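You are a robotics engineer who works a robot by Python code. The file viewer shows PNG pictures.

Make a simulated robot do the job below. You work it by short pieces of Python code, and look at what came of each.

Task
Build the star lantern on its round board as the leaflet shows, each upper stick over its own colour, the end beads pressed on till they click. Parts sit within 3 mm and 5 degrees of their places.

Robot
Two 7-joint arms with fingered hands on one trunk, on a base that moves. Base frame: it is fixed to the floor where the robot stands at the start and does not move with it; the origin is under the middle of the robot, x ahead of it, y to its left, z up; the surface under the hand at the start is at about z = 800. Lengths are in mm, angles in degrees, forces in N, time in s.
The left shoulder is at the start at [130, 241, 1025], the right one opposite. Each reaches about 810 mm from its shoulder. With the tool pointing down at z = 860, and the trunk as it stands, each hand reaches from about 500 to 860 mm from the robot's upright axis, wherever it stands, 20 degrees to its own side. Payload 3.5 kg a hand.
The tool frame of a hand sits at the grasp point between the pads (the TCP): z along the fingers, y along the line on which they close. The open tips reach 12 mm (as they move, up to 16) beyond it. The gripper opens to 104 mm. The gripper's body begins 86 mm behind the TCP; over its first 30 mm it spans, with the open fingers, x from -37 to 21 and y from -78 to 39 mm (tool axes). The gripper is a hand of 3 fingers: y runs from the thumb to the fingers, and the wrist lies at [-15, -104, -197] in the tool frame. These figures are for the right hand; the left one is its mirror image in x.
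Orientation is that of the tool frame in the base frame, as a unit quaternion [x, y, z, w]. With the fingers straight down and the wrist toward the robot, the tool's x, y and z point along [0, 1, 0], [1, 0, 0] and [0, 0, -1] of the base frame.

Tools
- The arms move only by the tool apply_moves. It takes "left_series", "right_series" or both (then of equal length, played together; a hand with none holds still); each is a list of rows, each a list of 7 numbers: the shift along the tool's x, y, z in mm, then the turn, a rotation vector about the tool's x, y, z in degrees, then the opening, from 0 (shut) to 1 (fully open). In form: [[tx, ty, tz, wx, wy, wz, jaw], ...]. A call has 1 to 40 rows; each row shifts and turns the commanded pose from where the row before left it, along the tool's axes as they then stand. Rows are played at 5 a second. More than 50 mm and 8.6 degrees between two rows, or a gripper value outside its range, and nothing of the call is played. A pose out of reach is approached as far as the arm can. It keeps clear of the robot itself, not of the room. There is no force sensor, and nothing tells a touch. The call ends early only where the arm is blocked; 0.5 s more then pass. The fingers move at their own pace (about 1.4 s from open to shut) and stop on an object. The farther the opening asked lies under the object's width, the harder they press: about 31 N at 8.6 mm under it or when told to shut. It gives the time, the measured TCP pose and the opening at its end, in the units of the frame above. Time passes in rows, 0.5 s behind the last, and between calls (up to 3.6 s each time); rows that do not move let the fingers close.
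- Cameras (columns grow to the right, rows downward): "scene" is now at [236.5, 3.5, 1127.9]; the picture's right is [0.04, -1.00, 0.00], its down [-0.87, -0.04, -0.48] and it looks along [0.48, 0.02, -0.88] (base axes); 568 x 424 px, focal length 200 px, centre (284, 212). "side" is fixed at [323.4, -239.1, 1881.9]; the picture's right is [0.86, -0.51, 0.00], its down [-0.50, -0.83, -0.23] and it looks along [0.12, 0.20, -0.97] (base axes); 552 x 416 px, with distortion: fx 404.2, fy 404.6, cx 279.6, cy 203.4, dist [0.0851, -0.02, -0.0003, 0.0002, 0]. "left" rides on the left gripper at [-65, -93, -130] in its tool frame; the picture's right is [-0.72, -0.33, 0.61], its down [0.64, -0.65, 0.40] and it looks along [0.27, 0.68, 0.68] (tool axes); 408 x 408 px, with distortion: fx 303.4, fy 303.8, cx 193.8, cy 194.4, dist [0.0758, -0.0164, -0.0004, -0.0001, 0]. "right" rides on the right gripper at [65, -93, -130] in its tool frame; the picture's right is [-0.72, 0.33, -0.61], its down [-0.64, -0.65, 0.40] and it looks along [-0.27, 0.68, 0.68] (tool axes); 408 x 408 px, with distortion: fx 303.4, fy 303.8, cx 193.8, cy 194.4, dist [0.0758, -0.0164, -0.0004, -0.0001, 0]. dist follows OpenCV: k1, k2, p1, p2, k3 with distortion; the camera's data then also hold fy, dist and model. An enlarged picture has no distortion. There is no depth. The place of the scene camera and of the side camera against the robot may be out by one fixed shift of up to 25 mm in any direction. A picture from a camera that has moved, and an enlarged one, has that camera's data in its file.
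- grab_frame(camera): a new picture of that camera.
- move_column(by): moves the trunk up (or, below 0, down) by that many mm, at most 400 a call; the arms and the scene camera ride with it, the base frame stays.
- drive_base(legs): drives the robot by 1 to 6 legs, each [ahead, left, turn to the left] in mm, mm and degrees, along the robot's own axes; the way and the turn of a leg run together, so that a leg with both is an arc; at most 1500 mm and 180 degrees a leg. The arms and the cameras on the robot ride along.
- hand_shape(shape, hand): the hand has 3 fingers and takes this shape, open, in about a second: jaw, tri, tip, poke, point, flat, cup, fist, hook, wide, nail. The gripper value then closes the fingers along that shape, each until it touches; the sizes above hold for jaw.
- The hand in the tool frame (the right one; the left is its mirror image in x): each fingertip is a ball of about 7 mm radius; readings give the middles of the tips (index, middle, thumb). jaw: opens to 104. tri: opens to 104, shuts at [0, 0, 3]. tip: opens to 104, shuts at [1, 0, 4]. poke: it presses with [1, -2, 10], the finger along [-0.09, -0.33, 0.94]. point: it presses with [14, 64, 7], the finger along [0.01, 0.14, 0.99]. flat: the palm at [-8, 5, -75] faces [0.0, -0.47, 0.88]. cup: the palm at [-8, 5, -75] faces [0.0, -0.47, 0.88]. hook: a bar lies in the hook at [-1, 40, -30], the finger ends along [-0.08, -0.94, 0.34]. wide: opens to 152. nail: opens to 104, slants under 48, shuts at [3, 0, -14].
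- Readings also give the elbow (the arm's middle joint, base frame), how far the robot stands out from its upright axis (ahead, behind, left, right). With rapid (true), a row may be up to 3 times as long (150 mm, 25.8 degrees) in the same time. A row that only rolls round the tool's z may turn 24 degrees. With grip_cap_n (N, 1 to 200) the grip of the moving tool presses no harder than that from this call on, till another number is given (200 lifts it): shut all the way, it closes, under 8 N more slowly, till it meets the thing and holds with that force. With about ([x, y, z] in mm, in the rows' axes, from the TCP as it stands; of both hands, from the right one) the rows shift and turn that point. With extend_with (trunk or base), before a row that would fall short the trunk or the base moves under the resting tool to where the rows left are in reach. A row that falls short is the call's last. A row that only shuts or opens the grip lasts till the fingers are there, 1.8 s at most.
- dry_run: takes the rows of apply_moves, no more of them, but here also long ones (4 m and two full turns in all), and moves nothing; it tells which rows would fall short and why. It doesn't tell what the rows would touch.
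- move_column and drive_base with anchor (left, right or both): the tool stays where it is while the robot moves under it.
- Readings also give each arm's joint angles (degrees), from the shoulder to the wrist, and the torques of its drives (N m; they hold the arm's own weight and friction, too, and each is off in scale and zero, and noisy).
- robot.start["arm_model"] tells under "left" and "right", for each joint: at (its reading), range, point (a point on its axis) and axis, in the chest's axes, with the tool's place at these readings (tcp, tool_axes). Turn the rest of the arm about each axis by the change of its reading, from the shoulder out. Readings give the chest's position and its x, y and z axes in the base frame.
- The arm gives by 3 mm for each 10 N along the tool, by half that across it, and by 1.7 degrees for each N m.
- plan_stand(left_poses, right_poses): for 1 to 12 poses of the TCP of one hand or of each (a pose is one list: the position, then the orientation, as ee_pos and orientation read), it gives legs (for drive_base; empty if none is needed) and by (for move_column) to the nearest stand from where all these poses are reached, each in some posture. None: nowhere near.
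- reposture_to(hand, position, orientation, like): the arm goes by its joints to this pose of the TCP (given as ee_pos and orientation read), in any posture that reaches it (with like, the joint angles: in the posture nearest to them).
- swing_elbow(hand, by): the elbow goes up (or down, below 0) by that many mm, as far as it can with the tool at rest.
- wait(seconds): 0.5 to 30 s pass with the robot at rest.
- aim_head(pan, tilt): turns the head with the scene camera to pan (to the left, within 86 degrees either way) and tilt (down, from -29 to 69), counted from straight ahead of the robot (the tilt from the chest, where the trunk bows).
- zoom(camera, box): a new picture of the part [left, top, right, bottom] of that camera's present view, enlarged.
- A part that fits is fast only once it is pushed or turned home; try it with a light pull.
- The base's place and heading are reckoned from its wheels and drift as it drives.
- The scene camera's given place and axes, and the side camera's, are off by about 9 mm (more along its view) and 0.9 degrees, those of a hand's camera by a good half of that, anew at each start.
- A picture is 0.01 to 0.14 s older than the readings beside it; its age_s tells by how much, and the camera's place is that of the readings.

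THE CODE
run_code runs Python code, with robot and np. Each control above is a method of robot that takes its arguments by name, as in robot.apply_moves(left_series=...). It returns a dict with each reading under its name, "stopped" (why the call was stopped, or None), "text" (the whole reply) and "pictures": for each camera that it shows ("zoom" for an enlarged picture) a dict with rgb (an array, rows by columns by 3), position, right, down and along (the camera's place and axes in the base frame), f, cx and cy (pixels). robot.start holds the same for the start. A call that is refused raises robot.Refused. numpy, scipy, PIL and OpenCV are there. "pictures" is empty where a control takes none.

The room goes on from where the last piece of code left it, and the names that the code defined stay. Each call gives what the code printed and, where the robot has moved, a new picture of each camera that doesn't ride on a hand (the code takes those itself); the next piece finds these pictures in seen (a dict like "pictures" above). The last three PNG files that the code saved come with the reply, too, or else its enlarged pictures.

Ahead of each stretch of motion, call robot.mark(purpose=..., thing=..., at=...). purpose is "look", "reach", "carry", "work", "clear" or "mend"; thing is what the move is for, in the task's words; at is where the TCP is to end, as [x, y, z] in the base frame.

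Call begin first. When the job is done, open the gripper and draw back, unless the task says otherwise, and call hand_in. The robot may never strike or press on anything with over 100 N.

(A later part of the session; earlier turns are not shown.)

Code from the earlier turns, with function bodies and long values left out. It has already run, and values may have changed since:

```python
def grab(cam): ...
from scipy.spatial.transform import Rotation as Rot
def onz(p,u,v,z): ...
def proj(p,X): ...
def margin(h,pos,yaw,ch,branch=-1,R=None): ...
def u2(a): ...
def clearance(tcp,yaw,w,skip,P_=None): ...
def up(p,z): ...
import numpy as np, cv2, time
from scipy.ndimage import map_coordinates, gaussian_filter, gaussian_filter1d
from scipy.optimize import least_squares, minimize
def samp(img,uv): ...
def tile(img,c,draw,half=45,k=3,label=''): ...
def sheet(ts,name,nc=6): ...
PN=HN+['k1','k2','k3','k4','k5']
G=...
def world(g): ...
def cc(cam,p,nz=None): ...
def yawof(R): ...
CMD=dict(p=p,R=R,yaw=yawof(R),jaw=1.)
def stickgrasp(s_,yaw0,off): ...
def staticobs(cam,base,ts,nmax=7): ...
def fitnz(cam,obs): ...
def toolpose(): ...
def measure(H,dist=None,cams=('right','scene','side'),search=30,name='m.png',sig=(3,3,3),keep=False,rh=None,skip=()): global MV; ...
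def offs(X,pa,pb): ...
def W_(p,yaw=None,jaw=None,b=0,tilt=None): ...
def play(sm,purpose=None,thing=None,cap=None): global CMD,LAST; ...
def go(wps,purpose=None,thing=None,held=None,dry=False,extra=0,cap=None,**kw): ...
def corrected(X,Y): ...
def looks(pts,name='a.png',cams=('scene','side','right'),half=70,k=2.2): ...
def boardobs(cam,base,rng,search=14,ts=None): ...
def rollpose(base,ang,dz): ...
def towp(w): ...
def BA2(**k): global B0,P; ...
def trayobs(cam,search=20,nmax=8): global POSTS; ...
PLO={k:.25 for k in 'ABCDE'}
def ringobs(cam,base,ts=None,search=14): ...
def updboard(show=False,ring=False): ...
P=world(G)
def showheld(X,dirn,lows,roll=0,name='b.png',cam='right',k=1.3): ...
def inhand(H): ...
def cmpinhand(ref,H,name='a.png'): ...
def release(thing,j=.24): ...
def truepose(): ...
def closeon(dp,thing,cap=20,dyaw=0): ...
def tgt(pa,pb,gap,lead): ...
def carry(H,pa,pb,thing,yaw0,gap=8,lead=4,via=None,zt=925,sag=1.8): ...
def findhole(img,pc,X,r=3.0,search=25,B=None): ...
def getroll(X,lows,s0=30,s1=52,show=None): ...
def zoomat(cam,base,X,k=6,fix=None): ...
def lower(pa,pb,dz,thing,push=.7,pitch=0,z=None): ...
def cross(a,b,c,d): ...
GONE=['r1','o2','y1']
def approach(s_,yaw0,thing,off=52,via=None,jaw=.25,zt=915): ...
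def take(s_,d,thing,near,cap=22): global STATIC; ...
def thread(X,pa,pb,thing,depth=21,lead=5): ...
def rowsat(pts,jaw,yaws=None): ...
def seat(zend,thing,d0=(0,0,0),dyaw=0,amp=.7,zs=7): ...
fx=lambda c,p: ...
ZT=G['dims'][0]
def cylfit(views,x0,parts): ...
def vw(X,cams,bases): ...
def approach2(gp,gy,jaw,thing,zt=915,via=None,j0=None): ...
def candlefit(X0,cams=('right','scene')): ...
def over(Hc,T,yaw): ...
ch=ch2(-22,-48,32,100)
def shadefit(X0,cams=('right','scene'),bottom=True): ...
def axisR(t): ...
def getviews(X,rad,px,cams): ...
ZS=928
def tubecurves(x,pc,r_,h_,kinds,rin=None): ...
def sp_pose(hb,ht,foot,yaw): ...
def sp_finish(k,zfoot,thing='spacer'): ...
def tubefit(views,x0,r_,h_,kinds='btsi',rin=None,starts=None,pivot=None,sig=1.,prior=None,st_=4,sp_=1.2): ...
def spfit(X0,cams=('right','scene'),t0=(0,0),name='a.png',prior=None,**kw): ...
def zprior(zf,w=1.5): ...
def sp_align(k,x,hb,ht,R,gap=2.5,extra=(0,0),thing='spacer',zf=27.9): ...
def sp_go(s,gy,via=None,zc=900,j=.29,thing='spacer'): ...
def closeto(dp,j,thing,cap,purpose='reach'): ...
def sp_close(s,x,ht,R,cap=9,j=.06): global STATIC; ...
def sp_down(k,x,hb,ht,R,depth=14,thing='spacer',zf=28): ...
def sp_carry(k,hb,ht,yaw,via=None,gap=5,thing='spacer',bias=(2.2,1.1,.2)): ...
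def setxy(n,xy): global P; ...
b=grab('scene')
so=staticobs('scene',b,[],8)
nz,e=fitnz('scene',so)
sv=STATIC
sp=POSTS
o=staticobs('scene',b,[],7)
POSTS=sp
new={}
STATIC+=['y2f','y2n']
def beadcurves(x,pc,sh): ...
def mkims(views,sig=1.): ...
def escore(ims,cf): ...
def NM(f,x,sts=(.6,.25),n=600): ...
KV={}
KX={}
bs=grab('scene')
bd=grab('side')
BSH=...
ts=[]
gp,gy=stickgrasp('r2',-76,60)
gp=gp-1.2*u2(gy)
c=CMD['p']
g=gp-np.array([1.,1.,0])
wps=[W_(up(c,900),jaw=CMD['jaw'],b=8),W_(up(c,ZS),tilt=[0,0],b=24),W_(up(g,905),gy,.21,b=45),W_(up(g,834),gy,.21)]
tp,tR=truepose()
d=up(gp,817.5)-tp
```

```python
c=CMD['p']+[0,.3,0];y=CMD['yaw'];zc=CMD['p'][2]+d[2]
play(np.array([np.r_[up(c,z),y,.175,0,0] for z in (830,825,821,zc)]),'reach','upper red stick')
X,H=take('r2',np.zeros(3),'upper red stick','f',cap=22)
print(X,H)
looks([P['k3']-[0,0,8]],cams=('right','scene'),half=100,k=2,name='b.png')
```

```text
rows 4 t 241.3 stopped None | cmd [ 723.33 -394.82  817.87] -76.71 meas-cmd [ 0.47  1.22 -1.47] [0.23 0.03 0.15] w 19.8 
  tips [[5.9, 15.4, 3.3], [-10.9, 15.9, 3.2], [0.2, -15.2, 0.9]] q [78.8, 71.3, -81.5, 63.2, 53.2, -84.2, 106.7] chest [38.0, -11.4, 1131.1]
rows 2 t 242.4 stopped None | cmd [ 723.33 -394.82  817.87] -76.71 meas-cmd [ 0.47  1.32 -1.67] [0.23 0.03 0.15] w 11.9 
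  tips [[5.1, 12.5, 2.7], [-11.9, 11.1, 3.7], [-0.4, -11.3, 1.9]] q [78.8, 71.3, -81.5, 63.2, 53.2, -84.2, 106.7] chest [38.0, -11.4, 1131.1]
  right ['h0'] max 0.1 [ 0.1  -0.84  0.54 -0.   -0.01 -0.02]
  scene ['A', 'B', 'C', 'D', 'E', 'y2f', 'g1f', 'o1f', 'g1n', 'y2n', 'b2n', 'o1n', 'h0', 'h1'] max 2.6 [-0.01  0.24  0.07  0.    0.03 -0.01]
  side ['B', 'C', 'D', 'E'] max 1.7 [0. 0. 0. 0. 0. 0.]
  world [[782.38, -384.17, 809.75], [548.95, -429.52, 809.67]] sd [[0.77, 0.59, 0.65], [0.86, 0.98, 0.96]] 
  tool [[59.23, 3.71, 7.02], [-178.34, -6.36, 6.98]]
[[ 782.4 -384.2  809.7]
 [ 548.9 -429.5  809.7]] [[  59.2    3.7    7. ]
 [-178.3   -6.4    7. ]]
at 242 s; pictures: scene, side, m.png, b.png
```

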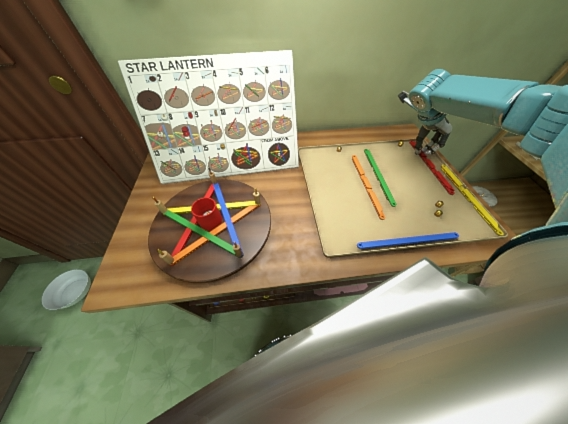

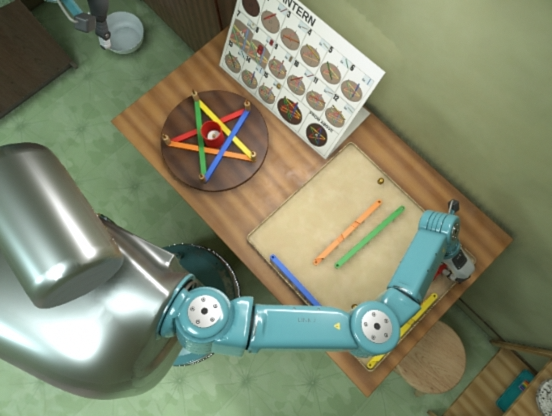

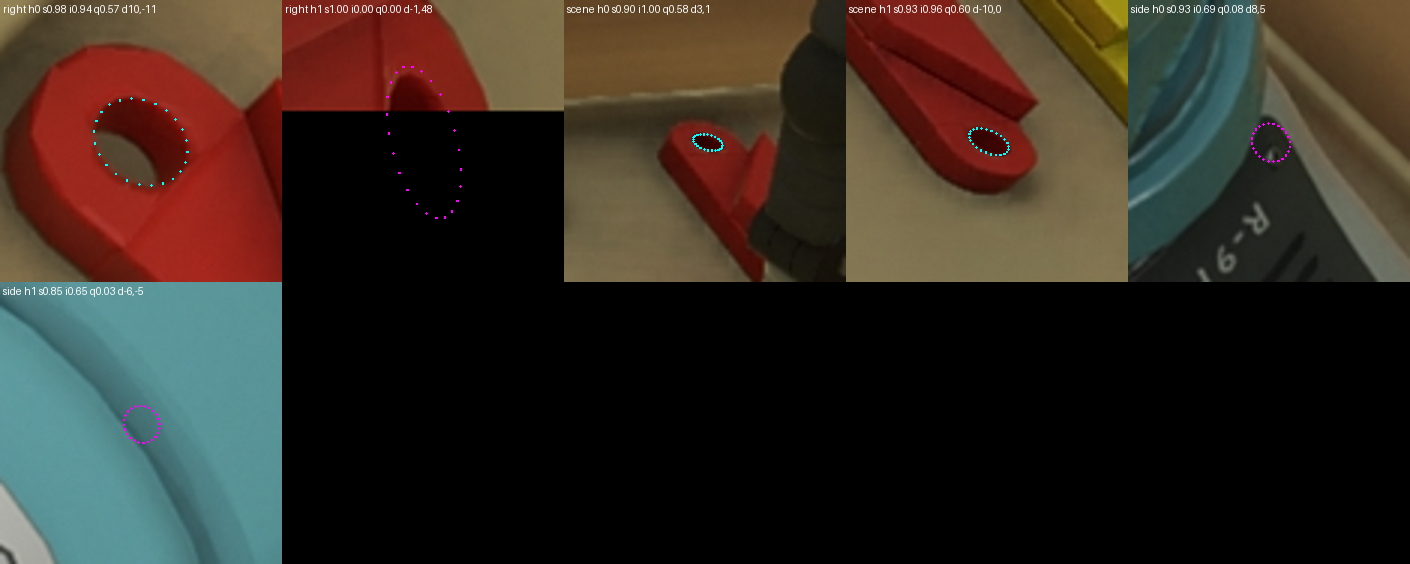

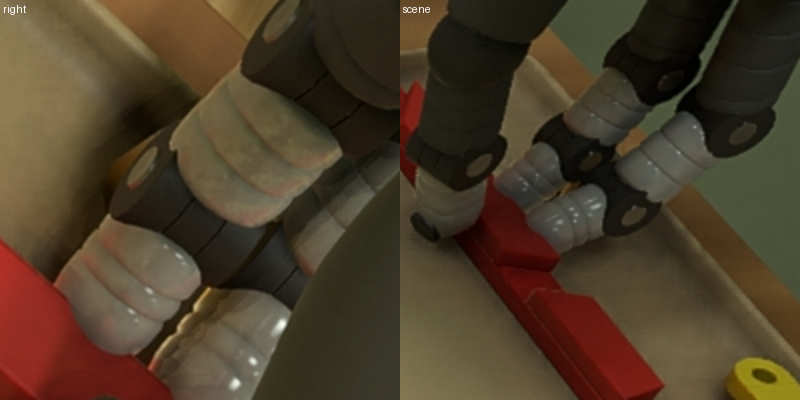

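```python
def carry(H,pa,pb,thing,yaw0,gap=8,lead=4,via=None,zt=928,sag=1.8,dry=False):
    H=np.array(H);H[:,2]-=H[:,0]*np.radians(sag)
    p,R=toolpose();X=p+H@R.T
    p2,y2,t2=corrected(X,tgt(pa,pb,gap,lead));y2=yaw0+(y2-yaw0+180)%360-180;c=CMD['p'];print(p2,y2,t2)
    w=[W_(up(c,zt),b=70)]+(via or [])+[W_(up(p2,zt),y2,tilt=t2,b=35),W_(p2,y2,tilt=t2)]
    go(w,'carry',thing,held=(H[1,0]-8,H[0,0]+8),vend=6,dry=dry);return H
updboard()
_=carry(H,'B','A','upper red stick',84,gap=9,dry=True)
_=carry(H,'B','A','upper red stick',84,gap=9,dry=True,via=[W_([380,60,928],45,b=150)])
```

```text
[['B', 'C', 'D', 'E'], ['A', 'B', 'C', 'D', 'E', 'y2f', 'g1f', 'o1f', 'g1n', 'y2n', 'b2n', 'o1n', 'b2f']]
board shift [-0.03 -0.37  0.01] sd [0.11 0.25 0.05] max 3.2 [array([-0., -0.,  0.,  0., -0.,  0.]), array([ 0.11,  0.13, -0.18, -0.  ,  0.02, -0.02])]
[336.5 261.  907.1] 85.70563592087501 [-0.1 -0.8]
DRY 28 every row is in reach [122.1 180.8 240.  146.6  68. ]
[336.5 261.  907.1] 85.70563592087501 [-0.1 -0.8]
DRY 28 right hand would fall short: row 14, 15 (row 14: joint 4 at its end (1 is at the shoulder); short by 25.0 mm and 5.0 degrees; another posture of the arm reaches the last pose; with extend_with the robot looks for a place from which the rows are in reach) [161.7 199.  254.1 183.6  68. ]
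at 242 s; pictures: scene, side, 3222_zoom.png, 3223_zoom.png, 3224_zoom.png
```

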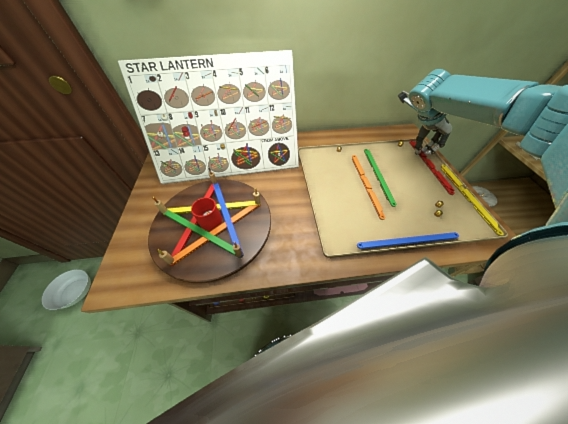

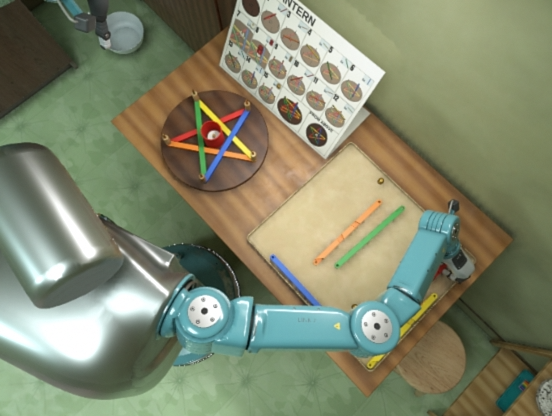

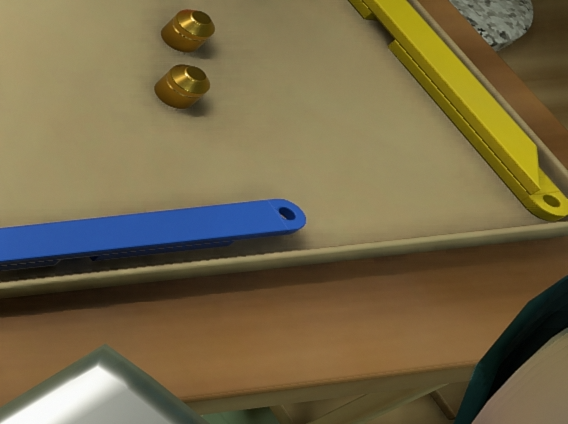

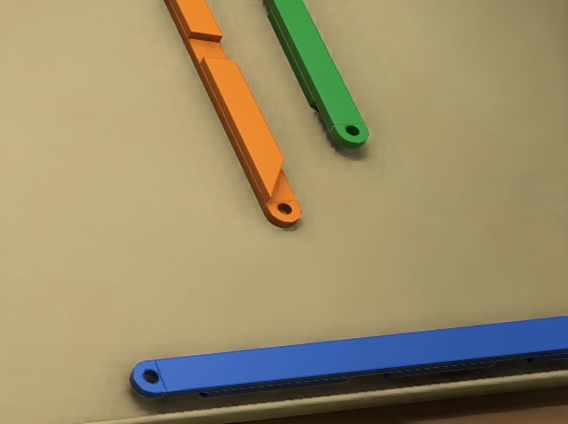

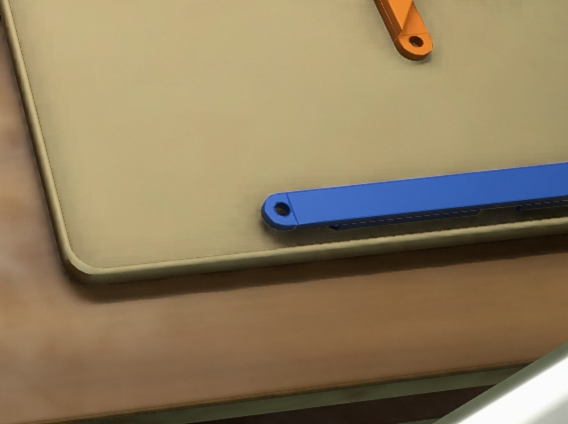

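```python
H=carry(H,'B','A','upper red stick',84,gap=10,sag=2.5)
X,H=measure(H,237.8,search=70,sig=(3,5,6))
e=offs(X,'B','A')
```

```text
[336.4 261.  908.1] 85.70842597985916 [-0.2 -1.5]
rows 28 t 248.3 stopped None | cmd [336.41 261.03 908.09] 85.71 meas-cmd [ 1.59  1.97 -0.49] [ 0.46 -0.09 -0.29] w 11.8 
  tips [[5.1, 12.5, 2.7], [-11.2, 12.9, 3.2], [-0.8, -9.9, 2.1]] q [92.7, 15.8, -85.2, 106.0, 58.5, -65.7, 40.0] chest [38.0, -11.5, 1131.2]
  right ['A', 'B', 'h0', 'h1'] max 2.4 [-1.1  -0.61  0.6   0.03  0.02 -0.02]
  scene ['A', 'B', 'C', 'E', 'b2f', 'o1n', 'g1n', 'g1f', 'b2n', 'h0', 'h1'] max 3.0 [ 0.1  -0.1  -0.11  0.02  0.02 -0.01]
  side ['A', 'D', 'E', 'h0', 'h1'] max 2.1 [0. 0. 0. 0. 0. 0.]
  world [[279.53, 269.07, 901.5], [516.28, 246.36, 901.46]] sd [[0.13, 0.41, 0.75], [0.14, 0.12, 0.36]] 
  tool [[57.88, 2.01, 5.13], [-179.83, -1.66, 11.67]]
hole - post tip [[1.21, -1.2, 21.29], [1.76, 3.31, 21.25]]
at 248 s; pictures: scene, side, m.png
```

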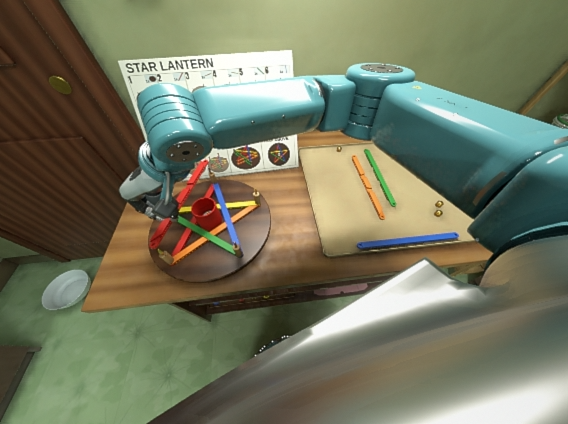

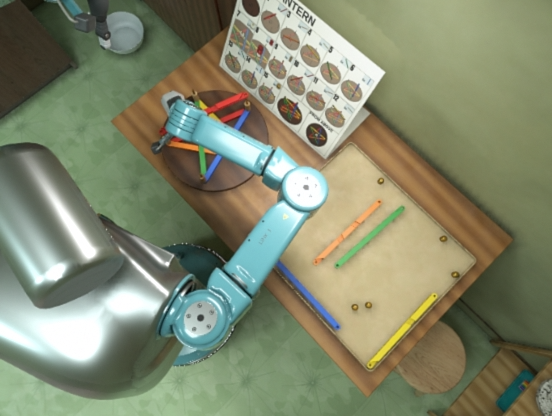

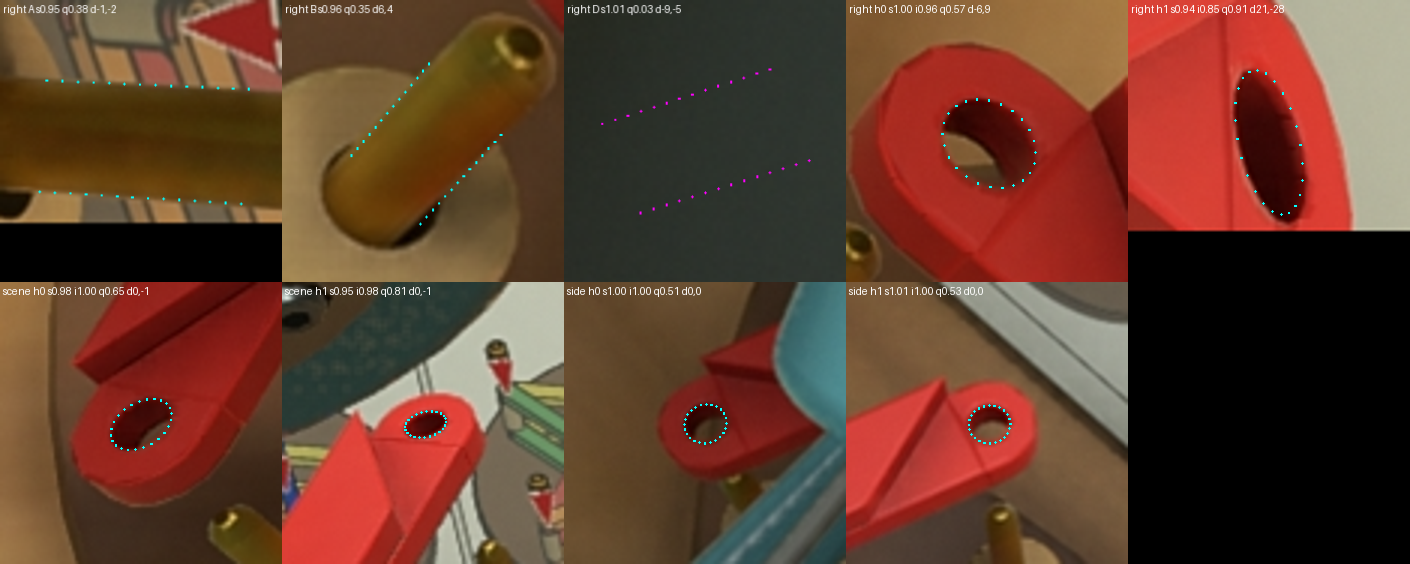

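```python
thread(X,'B','A','upper red stick',depth=18,lead=4)
p,R=toolpose()
looks([P['Bt']-[0,0,6],P['At']-[0,0,6]],cams=('right','scene','side'),half=70,k=2.2)
```

```text
[-1.3  0.1  2. ] 84.6130583243476 [-0.1 -0.6]
rows 10 t 250.6 stopped None | cmd [335.15 261.11 880.82] 84.61 meas-cmd [ 0.65  2.69 -0.32] [ 0.29 -0.12  0.  ] w 11.8 
  tips [[5.1, 12.5, 2.7], [-10.7, 12.0, 2.7], [-1.4, -11.1, 1.8]] q [89.4, 15.8, -86.8, 105.3, 55.0, -63.9, 41.1] chest [38.0, -11.4, 1131.2]
at 251 s; pictures: scene, side, a.png
```

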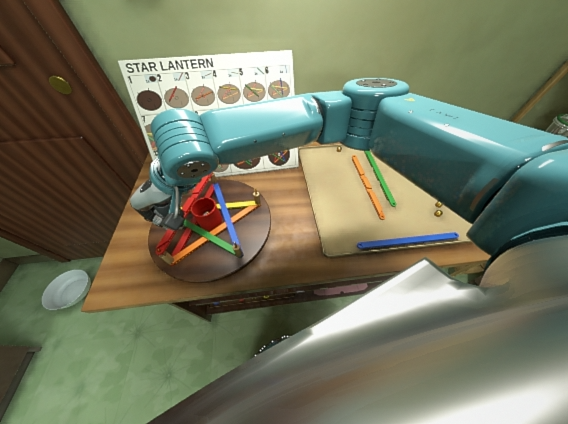

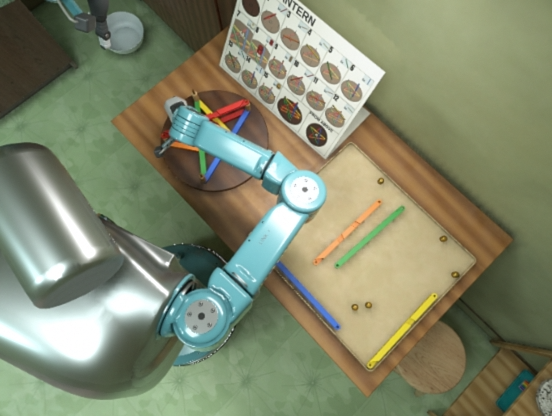

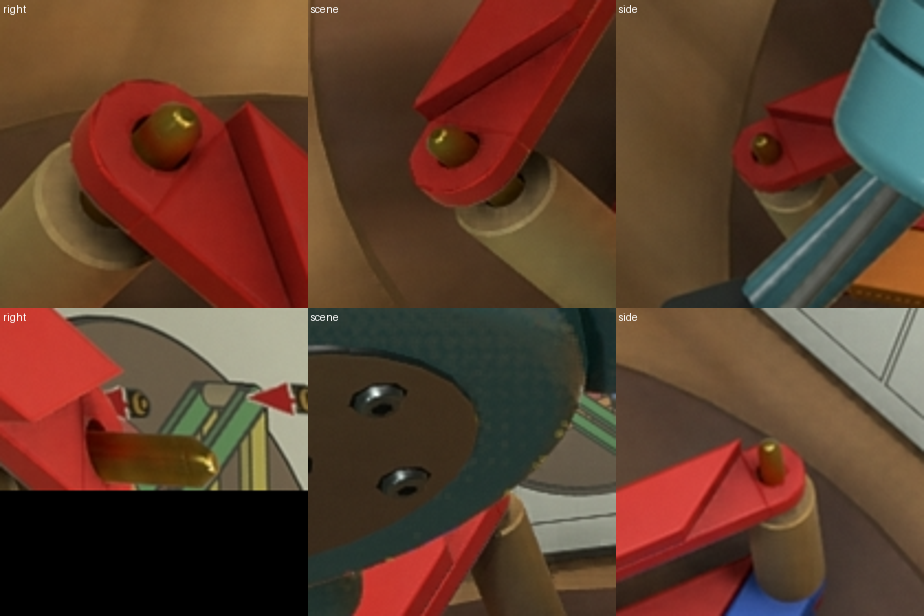

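```python
go([W_(CMD['p']+[0,-.4,-7.6])],'carry','upper red stick',acc=3,vmax=5)
release('upper red stick',.22)
looks([P['Bt']-[0,0,14],P['At']-[0,0,14]],cams=('right','scene','side'),half=80,k=2.)
```

```text
rows 3 t 251.5 stopped None | cmd [335.15 260.71 873.22] 84.61 meas-cmd [ 2.25  2.69 -0.12] [ 0.17 -0.23  0.  ] w 11.8 
  tips [[5.1, 12.5, 2.7], [-10.7, 12.0, 2.7], [-1.4, -11.1, 1.8]] q [88.6, 15.9, -87.2, 105.1, 54.0, -63.4, 41.1] chest [38.0, -11.4, 1131.2]
rows 1 t 252.9 stopped None | cmd [335.15 260.71 873.22] 84.61 meas-cmd [ 2.35  2.39 -0.22] [ 0.17 -0.23  0.  ] w 23.6 
  tips [[5.2, 18.7, 2.7], [-11.2, 18.4, 4.3], [-0.9, -18.1, 3.5]] q [88.6, 15.9, -87.2, 105.1, 54.1, -63.4, 41.1] chest [38.0, -11.5, 1131.2]
at 253 s; pictures: scene, side, a.png
```

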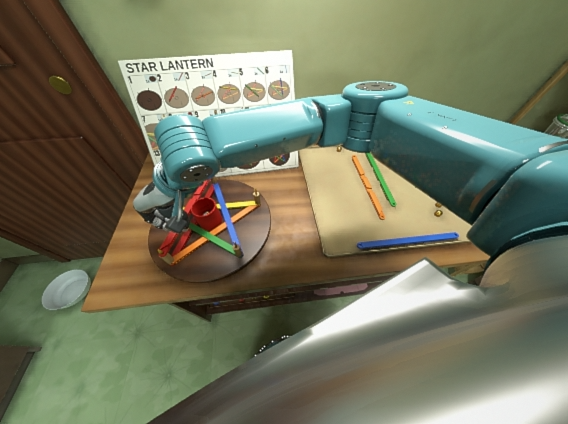

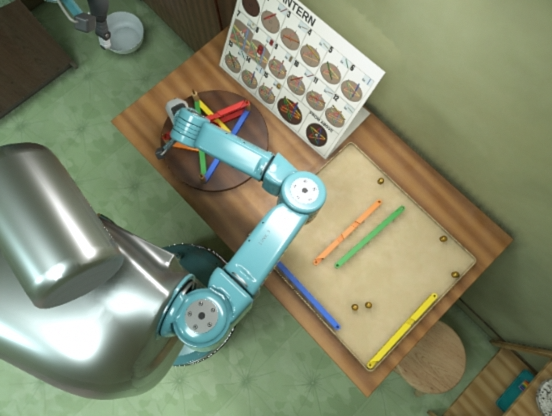

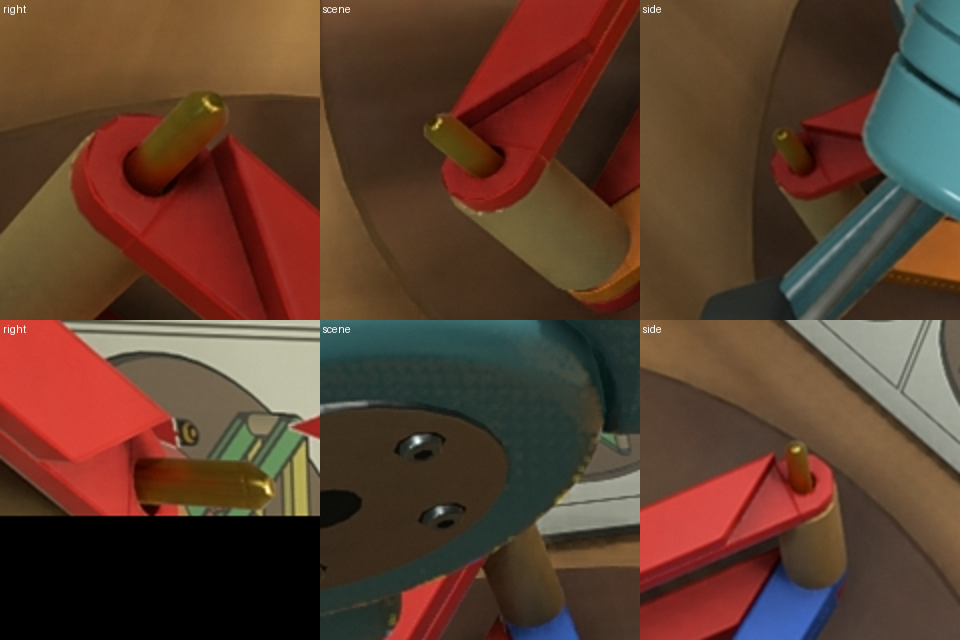

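```python
PLO['A']=PLO['B']=.80
def placepose(pa,pb,off):
    d=P[pa+'t']-P[pb+'t'];a=np.degrees(np.arctan2(d[1],d[0]));return up((P[pa+'t']+P[pb+'t'])/2+off*u2(a),874),a-90
for s_,y0,off,pa,pb in [('o1',102,52,'C','B'),('o1',-78,61,'B','C'),('y2',102,52,'D','C'),('y2',-78,52,'C','D'),('g1',99,61,'D','E'),('g1',-80,52,'E','D'),('b2',192,61,'E','A'),('b2',12,52,'A','E')]:
    gp,gy=stickgrasp(s_,y0,off);pp,py=placepose(pa,pb,off)
    m1=margin('right',up(gp,817.5),gy,ch);m2=margin('right',pp,py,ch)
    ins=np.dot((P['O']-pp)[:2],u2(py)[:2])>0
    print(s_,round(gy),gp.round(),round(float(m1[0])),'->',round(py),pp.round(),round(float(m2[0])),'fingers inside' if ins else 'thumb inside',clearance(gp,gy,26,GONE+[s_]))
```

```text
o1 101 [ 512. -204.  805.] 38 -> -133 [404. 155. 874.] 18 thumb inside (np.float64(11.6), 't', 'g1')
o1 -79 [ 623. -182.  805.] 21 -> 47 [321. 231. 874.] 29 fingers inside (np.float64(15.9), 'm', 'g1')
y2 102 [ 488. -480.  805.] 29 -> 11 [420. 277. 874.] 22 thumb inside (np.float64(66.3), 'm', 'k4')
y2 -78 [ 590. -458.  805.] 43 -> -169 [440. 175. 874.] 21 fingers inside (np.float64(89.6), 't', 'k4')
g1 99 [ 546. -244.  805.] 43 -> -25 [382. 290. 874.] 4 fingers inside (np.float64(12.4), 'i', 'o1')
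g1 -81 [ 658. -227.  805.] 22 -> -205 [335. 187. 874.] 44 thumb inside (np.float64(17.5), 't', 'o1')
b2 191 [ 393. -322.  805.] 24 -> -241 [358. 155. 874.] 31 fingers inside (np.float64(57.1), 't', 'k5')
b2 11 [ 371. -212.  805.] -1 -> -61 [456. 210. 874.] 10 thumb inside (np.float64(40.5), 'm', 'o1')
at 253 s; pictures: none, as the robot has not moved
```

```python
def approach(s_,yaw0,thing,off=52,via=None,jaw=.25,zt=915,bias=(1.5,1.2,-.6)):
    gp,gy=stickgrasp(s_,yaw0,off);print(gp,gy,clearance(gp,gy,jaw*104,GONE+[s_]))
    c=CMD['p'];g=gp-np.array(bias)
    go([W_(up(c,898),jaw=CMD['jaw'],b=8),W_(up(c,ZS),tilt=[0,0],b=26)]+(via or [])+[W_(up(g,zt),gy,jaw,b=60),W_(up(g,819.2),gy,jaw)],'reach',thing,vend=6)
    tp,tR=truepose();d=up(gp,817.5)-tp;print('to go',d,'tool',d@tR,'yaw err',(yawof(tR)-gy+180)%360-180)
    return d-(d@tR[:,0])*tR[:,0]*(1 if abs(d@tR[:,0])<2.5 else 0)
d=approach('o1',102,'upper orange stick')
looks([CMD['p']],cams=('right','scene'),half=140,k=1.6)
```

```text
[ 511.9 -203.7  804.5] 101.14895992925699 (np.float64(11.6), 't', 'g1')
rows 20 t 257.2 stopped None | cmd [ 510.41 -204.91  819.2 ] 101.15 meas-cmd [ 1.79  1.01 -1.7 ] [ 0.23  0.02 -0.13] w 27.4 
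  tips [[5.6, 19.0, 2.3], [-11.3, 19.8, 3.9], [0.2, -20.0, 3.2]] q [77.3, 95.2, -89.8, 106.4, 125.2, -51.7, -78.2] chest [37.7, -10.0, 1129.5]
static ['o1n', 'b2f', 'o1f'] [ 0.44 -0.11 -0.5  -0.01 -0.    0.04] 0.1 true [ 512.64 -204.01  817.  ] true-cmd [ 2.22  0.9  -2.2 ]
to go [-0.7  0.3  0.5] tool [ 0.7  0.4 -0.5] yaw err -0.0888216986931809
at 257 s; pictures: scene, side, a.png
```

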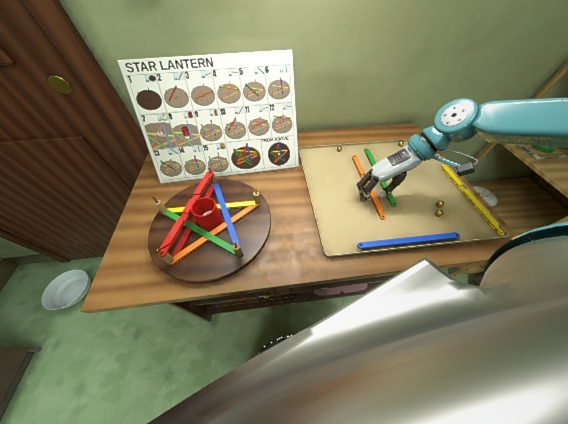

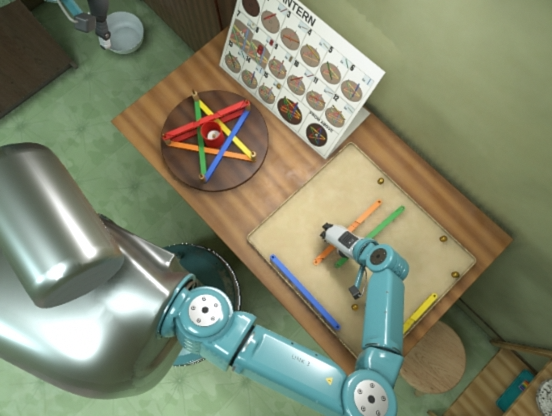

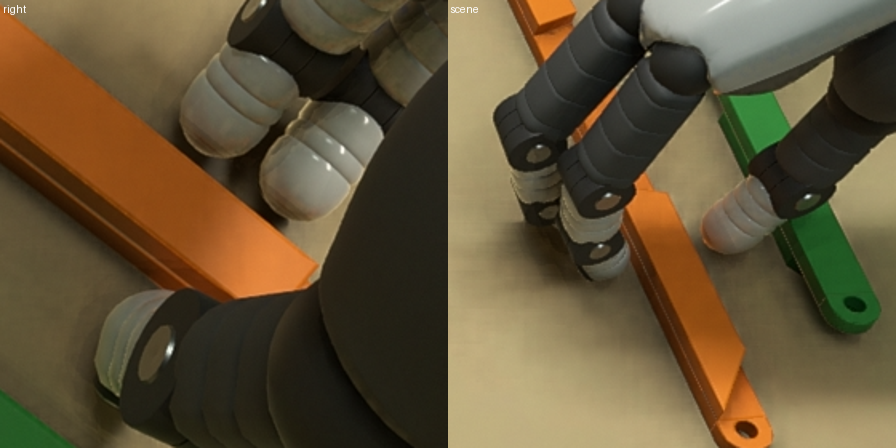

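```python
X,H=take('o1',d,'upper orange stick','n',cap=22)
updboard()
_=carry(H,'C','B','upper orange stick',228,gap=10,lead=3,dry=True)
```

```text
rows 3 t 258.9 stopped None | cmd [ 510.33 -204.48  819.7 ] 101.15 meas-cmd [ 0.87  1.38 -2.7 ] [ 0.11  0.01 -0.13] w 9.7 
  tips [[6.0, 9.0, 3.4], [-10.6, 9.8, 4.8], [-0.4, -17.0, 4.0]] q [77.3, 95.2, -89.6, 106.6, 125.0, -51.7, -77.8] chest [37.6, -10.0, 1129.6]
  right ['A', 'C', 'b2f', 'h0', 'h1'] max 2.2 [ 1.24 -0.48  0.08  0.08 -0.06 -0.03]
  scene ['A', 'B', 'C', 'D', 'E', 'g1n', 'b2f', 'b2n', 'g1f', 'y2f', 'y2n', 'h0', 'h1'] max 3.0 [ 0.25 -0.06  0.02  0.02  0.03 -0.01]
  side ['A', 'C', 'D', 'E', 'h0', 'h1'] max 2.9 [0. 0. 0. 0. 0. 0.]
  world [[447.12, -221.23, 809.89], [679.54, -171.43, 814.9]] sd [[0.18, 0.15, 0.29], [0.19, 0.14, 0.34]] 
  tool [[67.5, -4.89, 7.08], [-170.16, -0.31, 2.43]]
[['A', 'C', 'D', 'E'], ['A', 'B', 'C', 'D', 'E', 'g1n', 'b2f', 'b2n', 'g1f', 'y2f', 'y2n']]
board shift [ 0.3  -0.32 -0.03] sd [0.15 0.28 0.06] max 14.8 [array([-0.,  0.,  0., -0., -0., -0.]), array([ 0.47, -0.02, -0.6 , -0.01,  0.02, -0.02])]
[400.6 150.8 907. ] 226.41773715522072 [-0. -0.]
DRY 23 every row is in reach [167.2 136.6 138.  178.   47.9]
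at 259 s; pictures: scene, side, m.png
```

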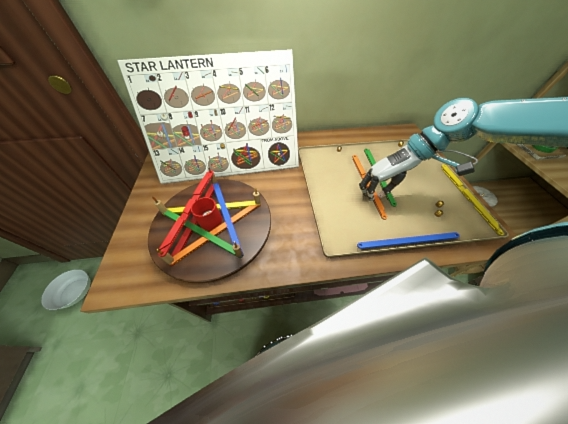

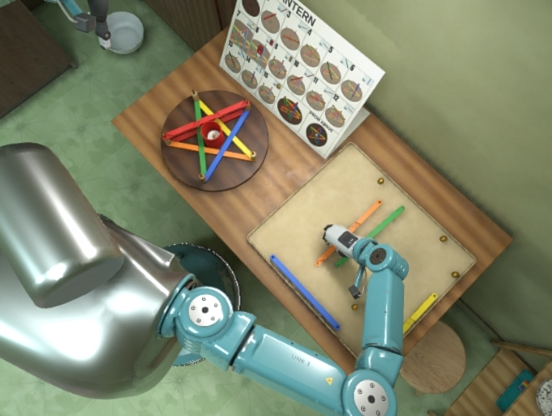

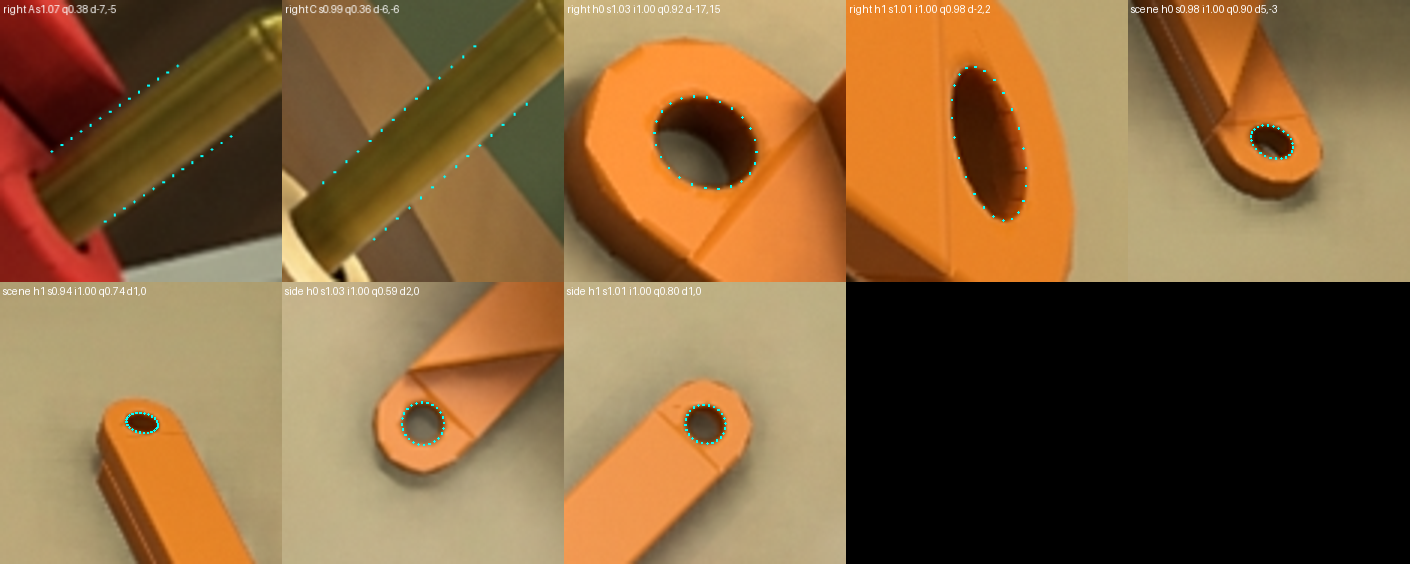

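```python
play(rowsat([CMD['p']+[0,0,2.],CMD['p']+[0,0,2.]],0),'carry','upper orange stick')
X,H=measure(H,237.8,search=55)
ts=[];bs=grab('scene');bd=grab('side');rg={k:(PLO[k],.92) for k in POSTS}
o1_=boardobs('scene',bs,rg,ts=ts);o2_=boardobs('side',bd,rg,ts=ts)
sheet(ts,'b.png',5)
for q in trayobs('scene'): print(q[1],q[3]['d'])
```

```text
rows 2 t 259.5 stopped None | cmd [ 510.33 -204.48  821.7 ] 101.15 meas-cmd [ 0.17  1.68 -3.2 ] [ 0.11  0.01 -0.13] w 8.4 
  tips [[4.6, 9.6, 4.7], [-11.3, 9.2, 4.1], [0.0, -14.0, 3.2]] q [77.4, 95.4, -89.4, 106.8, 124.9, -52.0, -77.5] chest [37.6, -10.0, 1129.6]
  right ['A', 'C', 'b2f', 'h0', 'h1'] max 2.9 [-0.3  -0.32 -0.17  0.03 -0.07 -0.06]
  scene ['A', 'B', 'C', 'D', 'E', 'g1n', 'b2f', 'b2n', 'g1f', 'y2f', 'y2n', 'h0', 'h1'] max 2.7 [ 0.6  -0.01 -0.56 -0.01  0.03 -0.03]
  side ['A', 'C', 'D', 'E', 'h0', 'h1'] max 4.0 [0. 0. 0. 0. 0. 0.]
  world [[446.38, -217.34, 812.8], [680.46, -175.48, 815.94]] sd [[0.16, 0.13, 0.26], [0.17, 0.13, 0.32]] 
  tool [[65.37, -1.84, 5.42], [-172.4, -5.26, 2.64]]
g1n [ 0.5 -0.6]
b2f [ 0.4 -0.3]
b2n [ 0.7 -0.4]
g1f [ 0.4 -0.6]
y2f [ 0.8 -0.6]
y2n [ 0.7 -0.6]
at 260 s; pictures: scene, side, m.png, b.png
```

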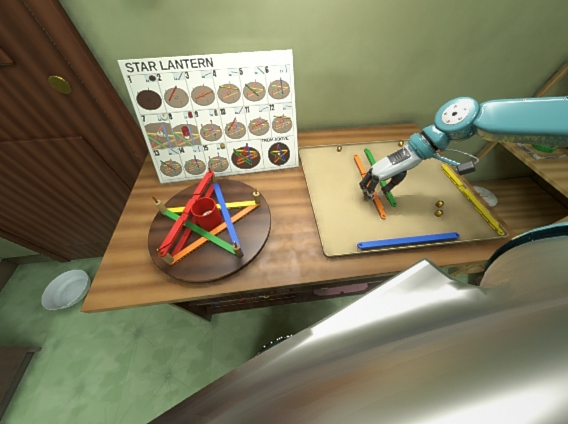

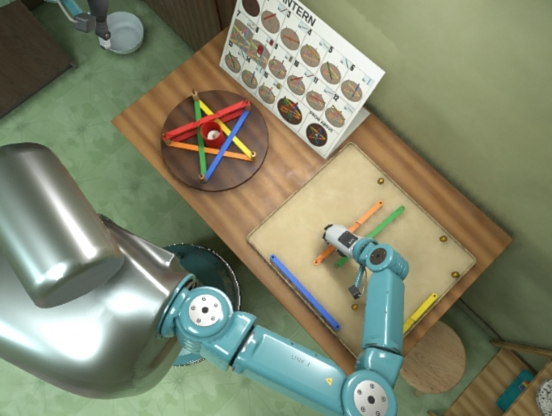

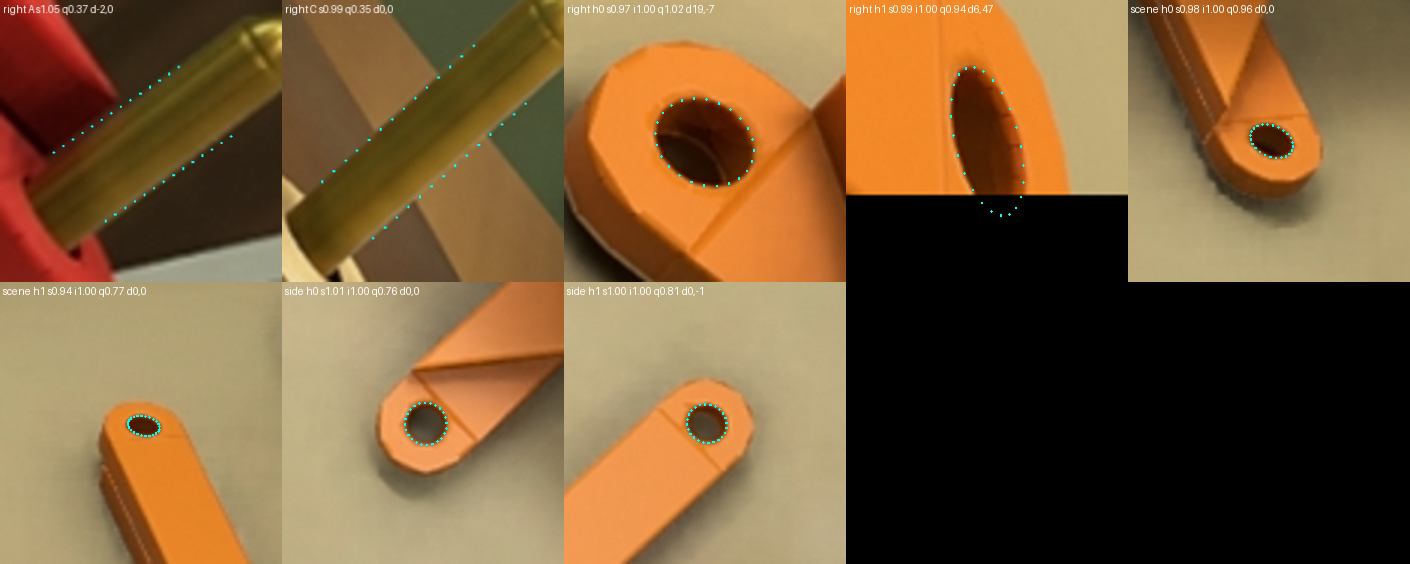

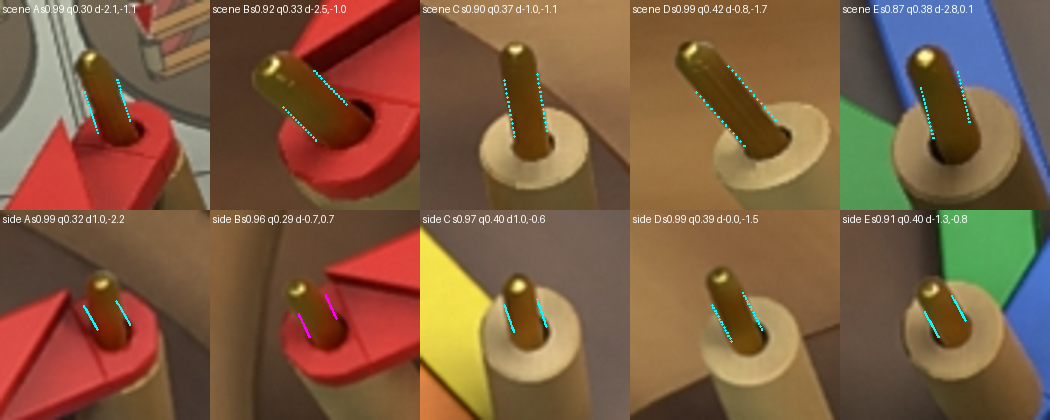

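```python
ZCOV={'A':866.2,'B':866.2,'C':861.2,'D':861.2,'E':861.2}
def capcurves(T,pc,r_,zc,z0):
    c=up(T,zc);v=pc['position']-c;v/=np.linalg.norm(v)
    e1=np.cross([0,0,1.],v);e1/=np.linalg.norm(e1);e2=np.cross(v,e1)
    a=np.linspace(0,np.pi,22);out=[proj(pc,c+r_*(np.cos(a)[:,None]*e1+np.sin(a)[:,None]*e2))]
    zz=np.linspace(z0+1.,zc,max(4,int((zc-z0)*1.3)))
    for sg in (1,-1): out.append(proj(pc,np.array([up(T+sg*r_*e1,z) for z in zz])))
    return out
CAPS=np.array([2.45,878.6])
def board2(apply=True,shape=False,cams=('scene','side'),skip=(),show='b.png'):
    global P,CAPS
    V=[]
    for cam in cams:
        b=grab(cam);nz=None
        if cam=='scene':
            o=trayobs('scene');
            if len(o)>=2: nz,e=fitnz('scene',o);print('scene nz',nz.round(2),[q[1] for q in o])
        f=lambda c,p:cc(c,p,nz)
        for k in 'ABCDE':
            if (cam,k) in skip: continue
            z=zoomat(cam,b,P[k+'t']-[0,0,4],k=8 if cam=='side' else 7,fix=f)
            if z is not None: V.append((cam,k,z,f(cam,z),mkims([(z,f(cam,z))],1.)))
    O=P['O'].copy()
    def TT(x,k): return O+Rot.from_rotvec([0,0,x[2]/125.]).apply(P[k+'t']-O)+[x[0],x[1],0]
    def one(x,v,sh): return escore(v[4],lambda pc:capcurves(TT(x,v[1]),pc,sh[0],sh[1],ZCOV[v[1]]))
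    def f(x): return -sum(one(x,v,x[3:] if shape else CAPS) for v in V)
    g=[np.r_[a,b_,0,CAPS] if shape else np.r_[a,b_,0] for a in np.arange(-2,2.1,.4) for b_ in np.arange(-2,2.1,.4)]
    x=NM(f,min(g,key=f),(.4,.2))
    if shape: CAPS=x[3:]
    ts=[]
    for v in V:
        q=np.vstack(capcurves(TT(x,v[1]),v[3],*CAPS,ZCOV[v[1]]));hf=int(np.ptp(q,axis=0).max()*.7)+8;ts.append(tile(v[2]['rgb'],(q.max(0)+q.min(0))/2,[(q,(0,255,255))],half=hf,k=110/hf,label=v[0]+' '+v[1]))
    if show: sheet(ts,show,5)
    with np.printoptions(precision=2): print('board2',x[:2],'deg',round(np.degrees(x[2]/125),2),CAPS)
    if apply:
        G['board']=G['board']+[x[0],x[1],0,np.degrees(x[2]/125),0,0];P=world(G)
    return x
for k in 'ABCDE': print(k,P[k+'t'].round(2))
x=board2(apply=True,shape=True)
for k in 'ABCDE': print(k,P[k+'t'].round(2))
x=board2(apply=False,show=None)
```

```text
A [514.8 242.7 880.2]
B [278.6 270.  880.2]
C [453.6 109.1 880.2]
D [406.7 342.1 880.2]
E [307.7 126.  880.2]
scene nz [0.1 0.  0.1 0.  0.  0. ] ['g1n', 'b2f', 'b2n', 'g1f', 'y2f', 'y2n']
board2 [-0.31  0.6 ] deg 0.04 [  2.27 878.89]
A [514.5 243.4 880.2]
B [278.3 270.5 880.2]
C [453.4 109.7 880.2]
D [406.3 342.7 880.2]
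E [307.4 126.5 880.2]
scene nz [0.1 0.  0.1 0.  0.  0. ] ['g1n', 'b2f', 'b2n', 'g1f', 'y2f', 'y2n']
board2 [ 0.01 -0.  ] deg -0.01 [  2.27 878.89]
at 260 s; pictures: b.png
```

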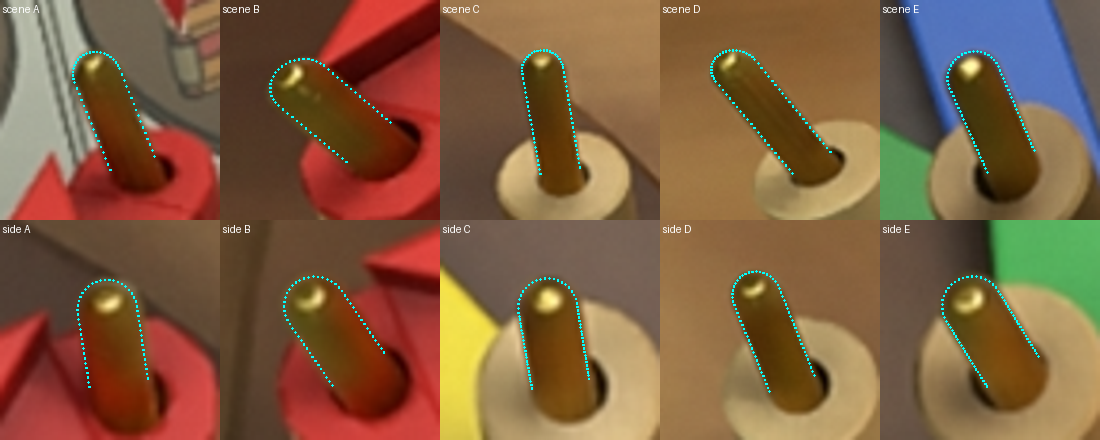

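```python
H=carry(H,'C','B','upper orange stick',228,gap=10,lead=3,sag=1.4)
X,H=measure(H,237.8,search=70,sig=(3,5,6))
e=offs(X,'C','B')
```

```text
[403.3 150.2 906.4] 228.38737125629075 [-0. -0.]
rows 23 t 264.6 stopped None | cmd [403.26 150.18 906.45] 228.39 meas-cmd [ 1.14  1.62 -0.25] [-0.1   0.04 -0.33] w 0.0 
  tips [[9.9, -2.0, 2.7], [-10.5, 1.9, 3.2], [0.0, 0.3, 0.8]] q [102.9, 3.7, -98.6, 62.1, 120.9, -110.6, -135.0] chest [38.6, -11.9, 1130.5]
  right ['B', 'C', 'b2f'] max 1.0 [ 0.83  0.38  0.15 -0.03 -0.04 -0.08]
  scene ['B', 'D', 'E', 'b2f', 'g1n', 'g1f', 'b2n'] max 2.7 [ 0.01  0.05 -0.1   0.01  0.02 -0.01]
  side ['D', 'E'] max 1.7 [0. 0. 0. 0. 0. 0.]
  world [[454.25, 109.47, 902.42], [279.68, 270.92, 899.22]] sd [[3.72, 3.96, 6.0], [3.72, 3.96, 6.0]] 
  tool [[65.0, -1.09, 4.04], [-172.77, -4.16, 6.85]]
hole - post tip [[0.83, -0.24, 22.21], [1.39, 0.4, 19.01]]
at 265 s; pictures: scene, side, m.png
```

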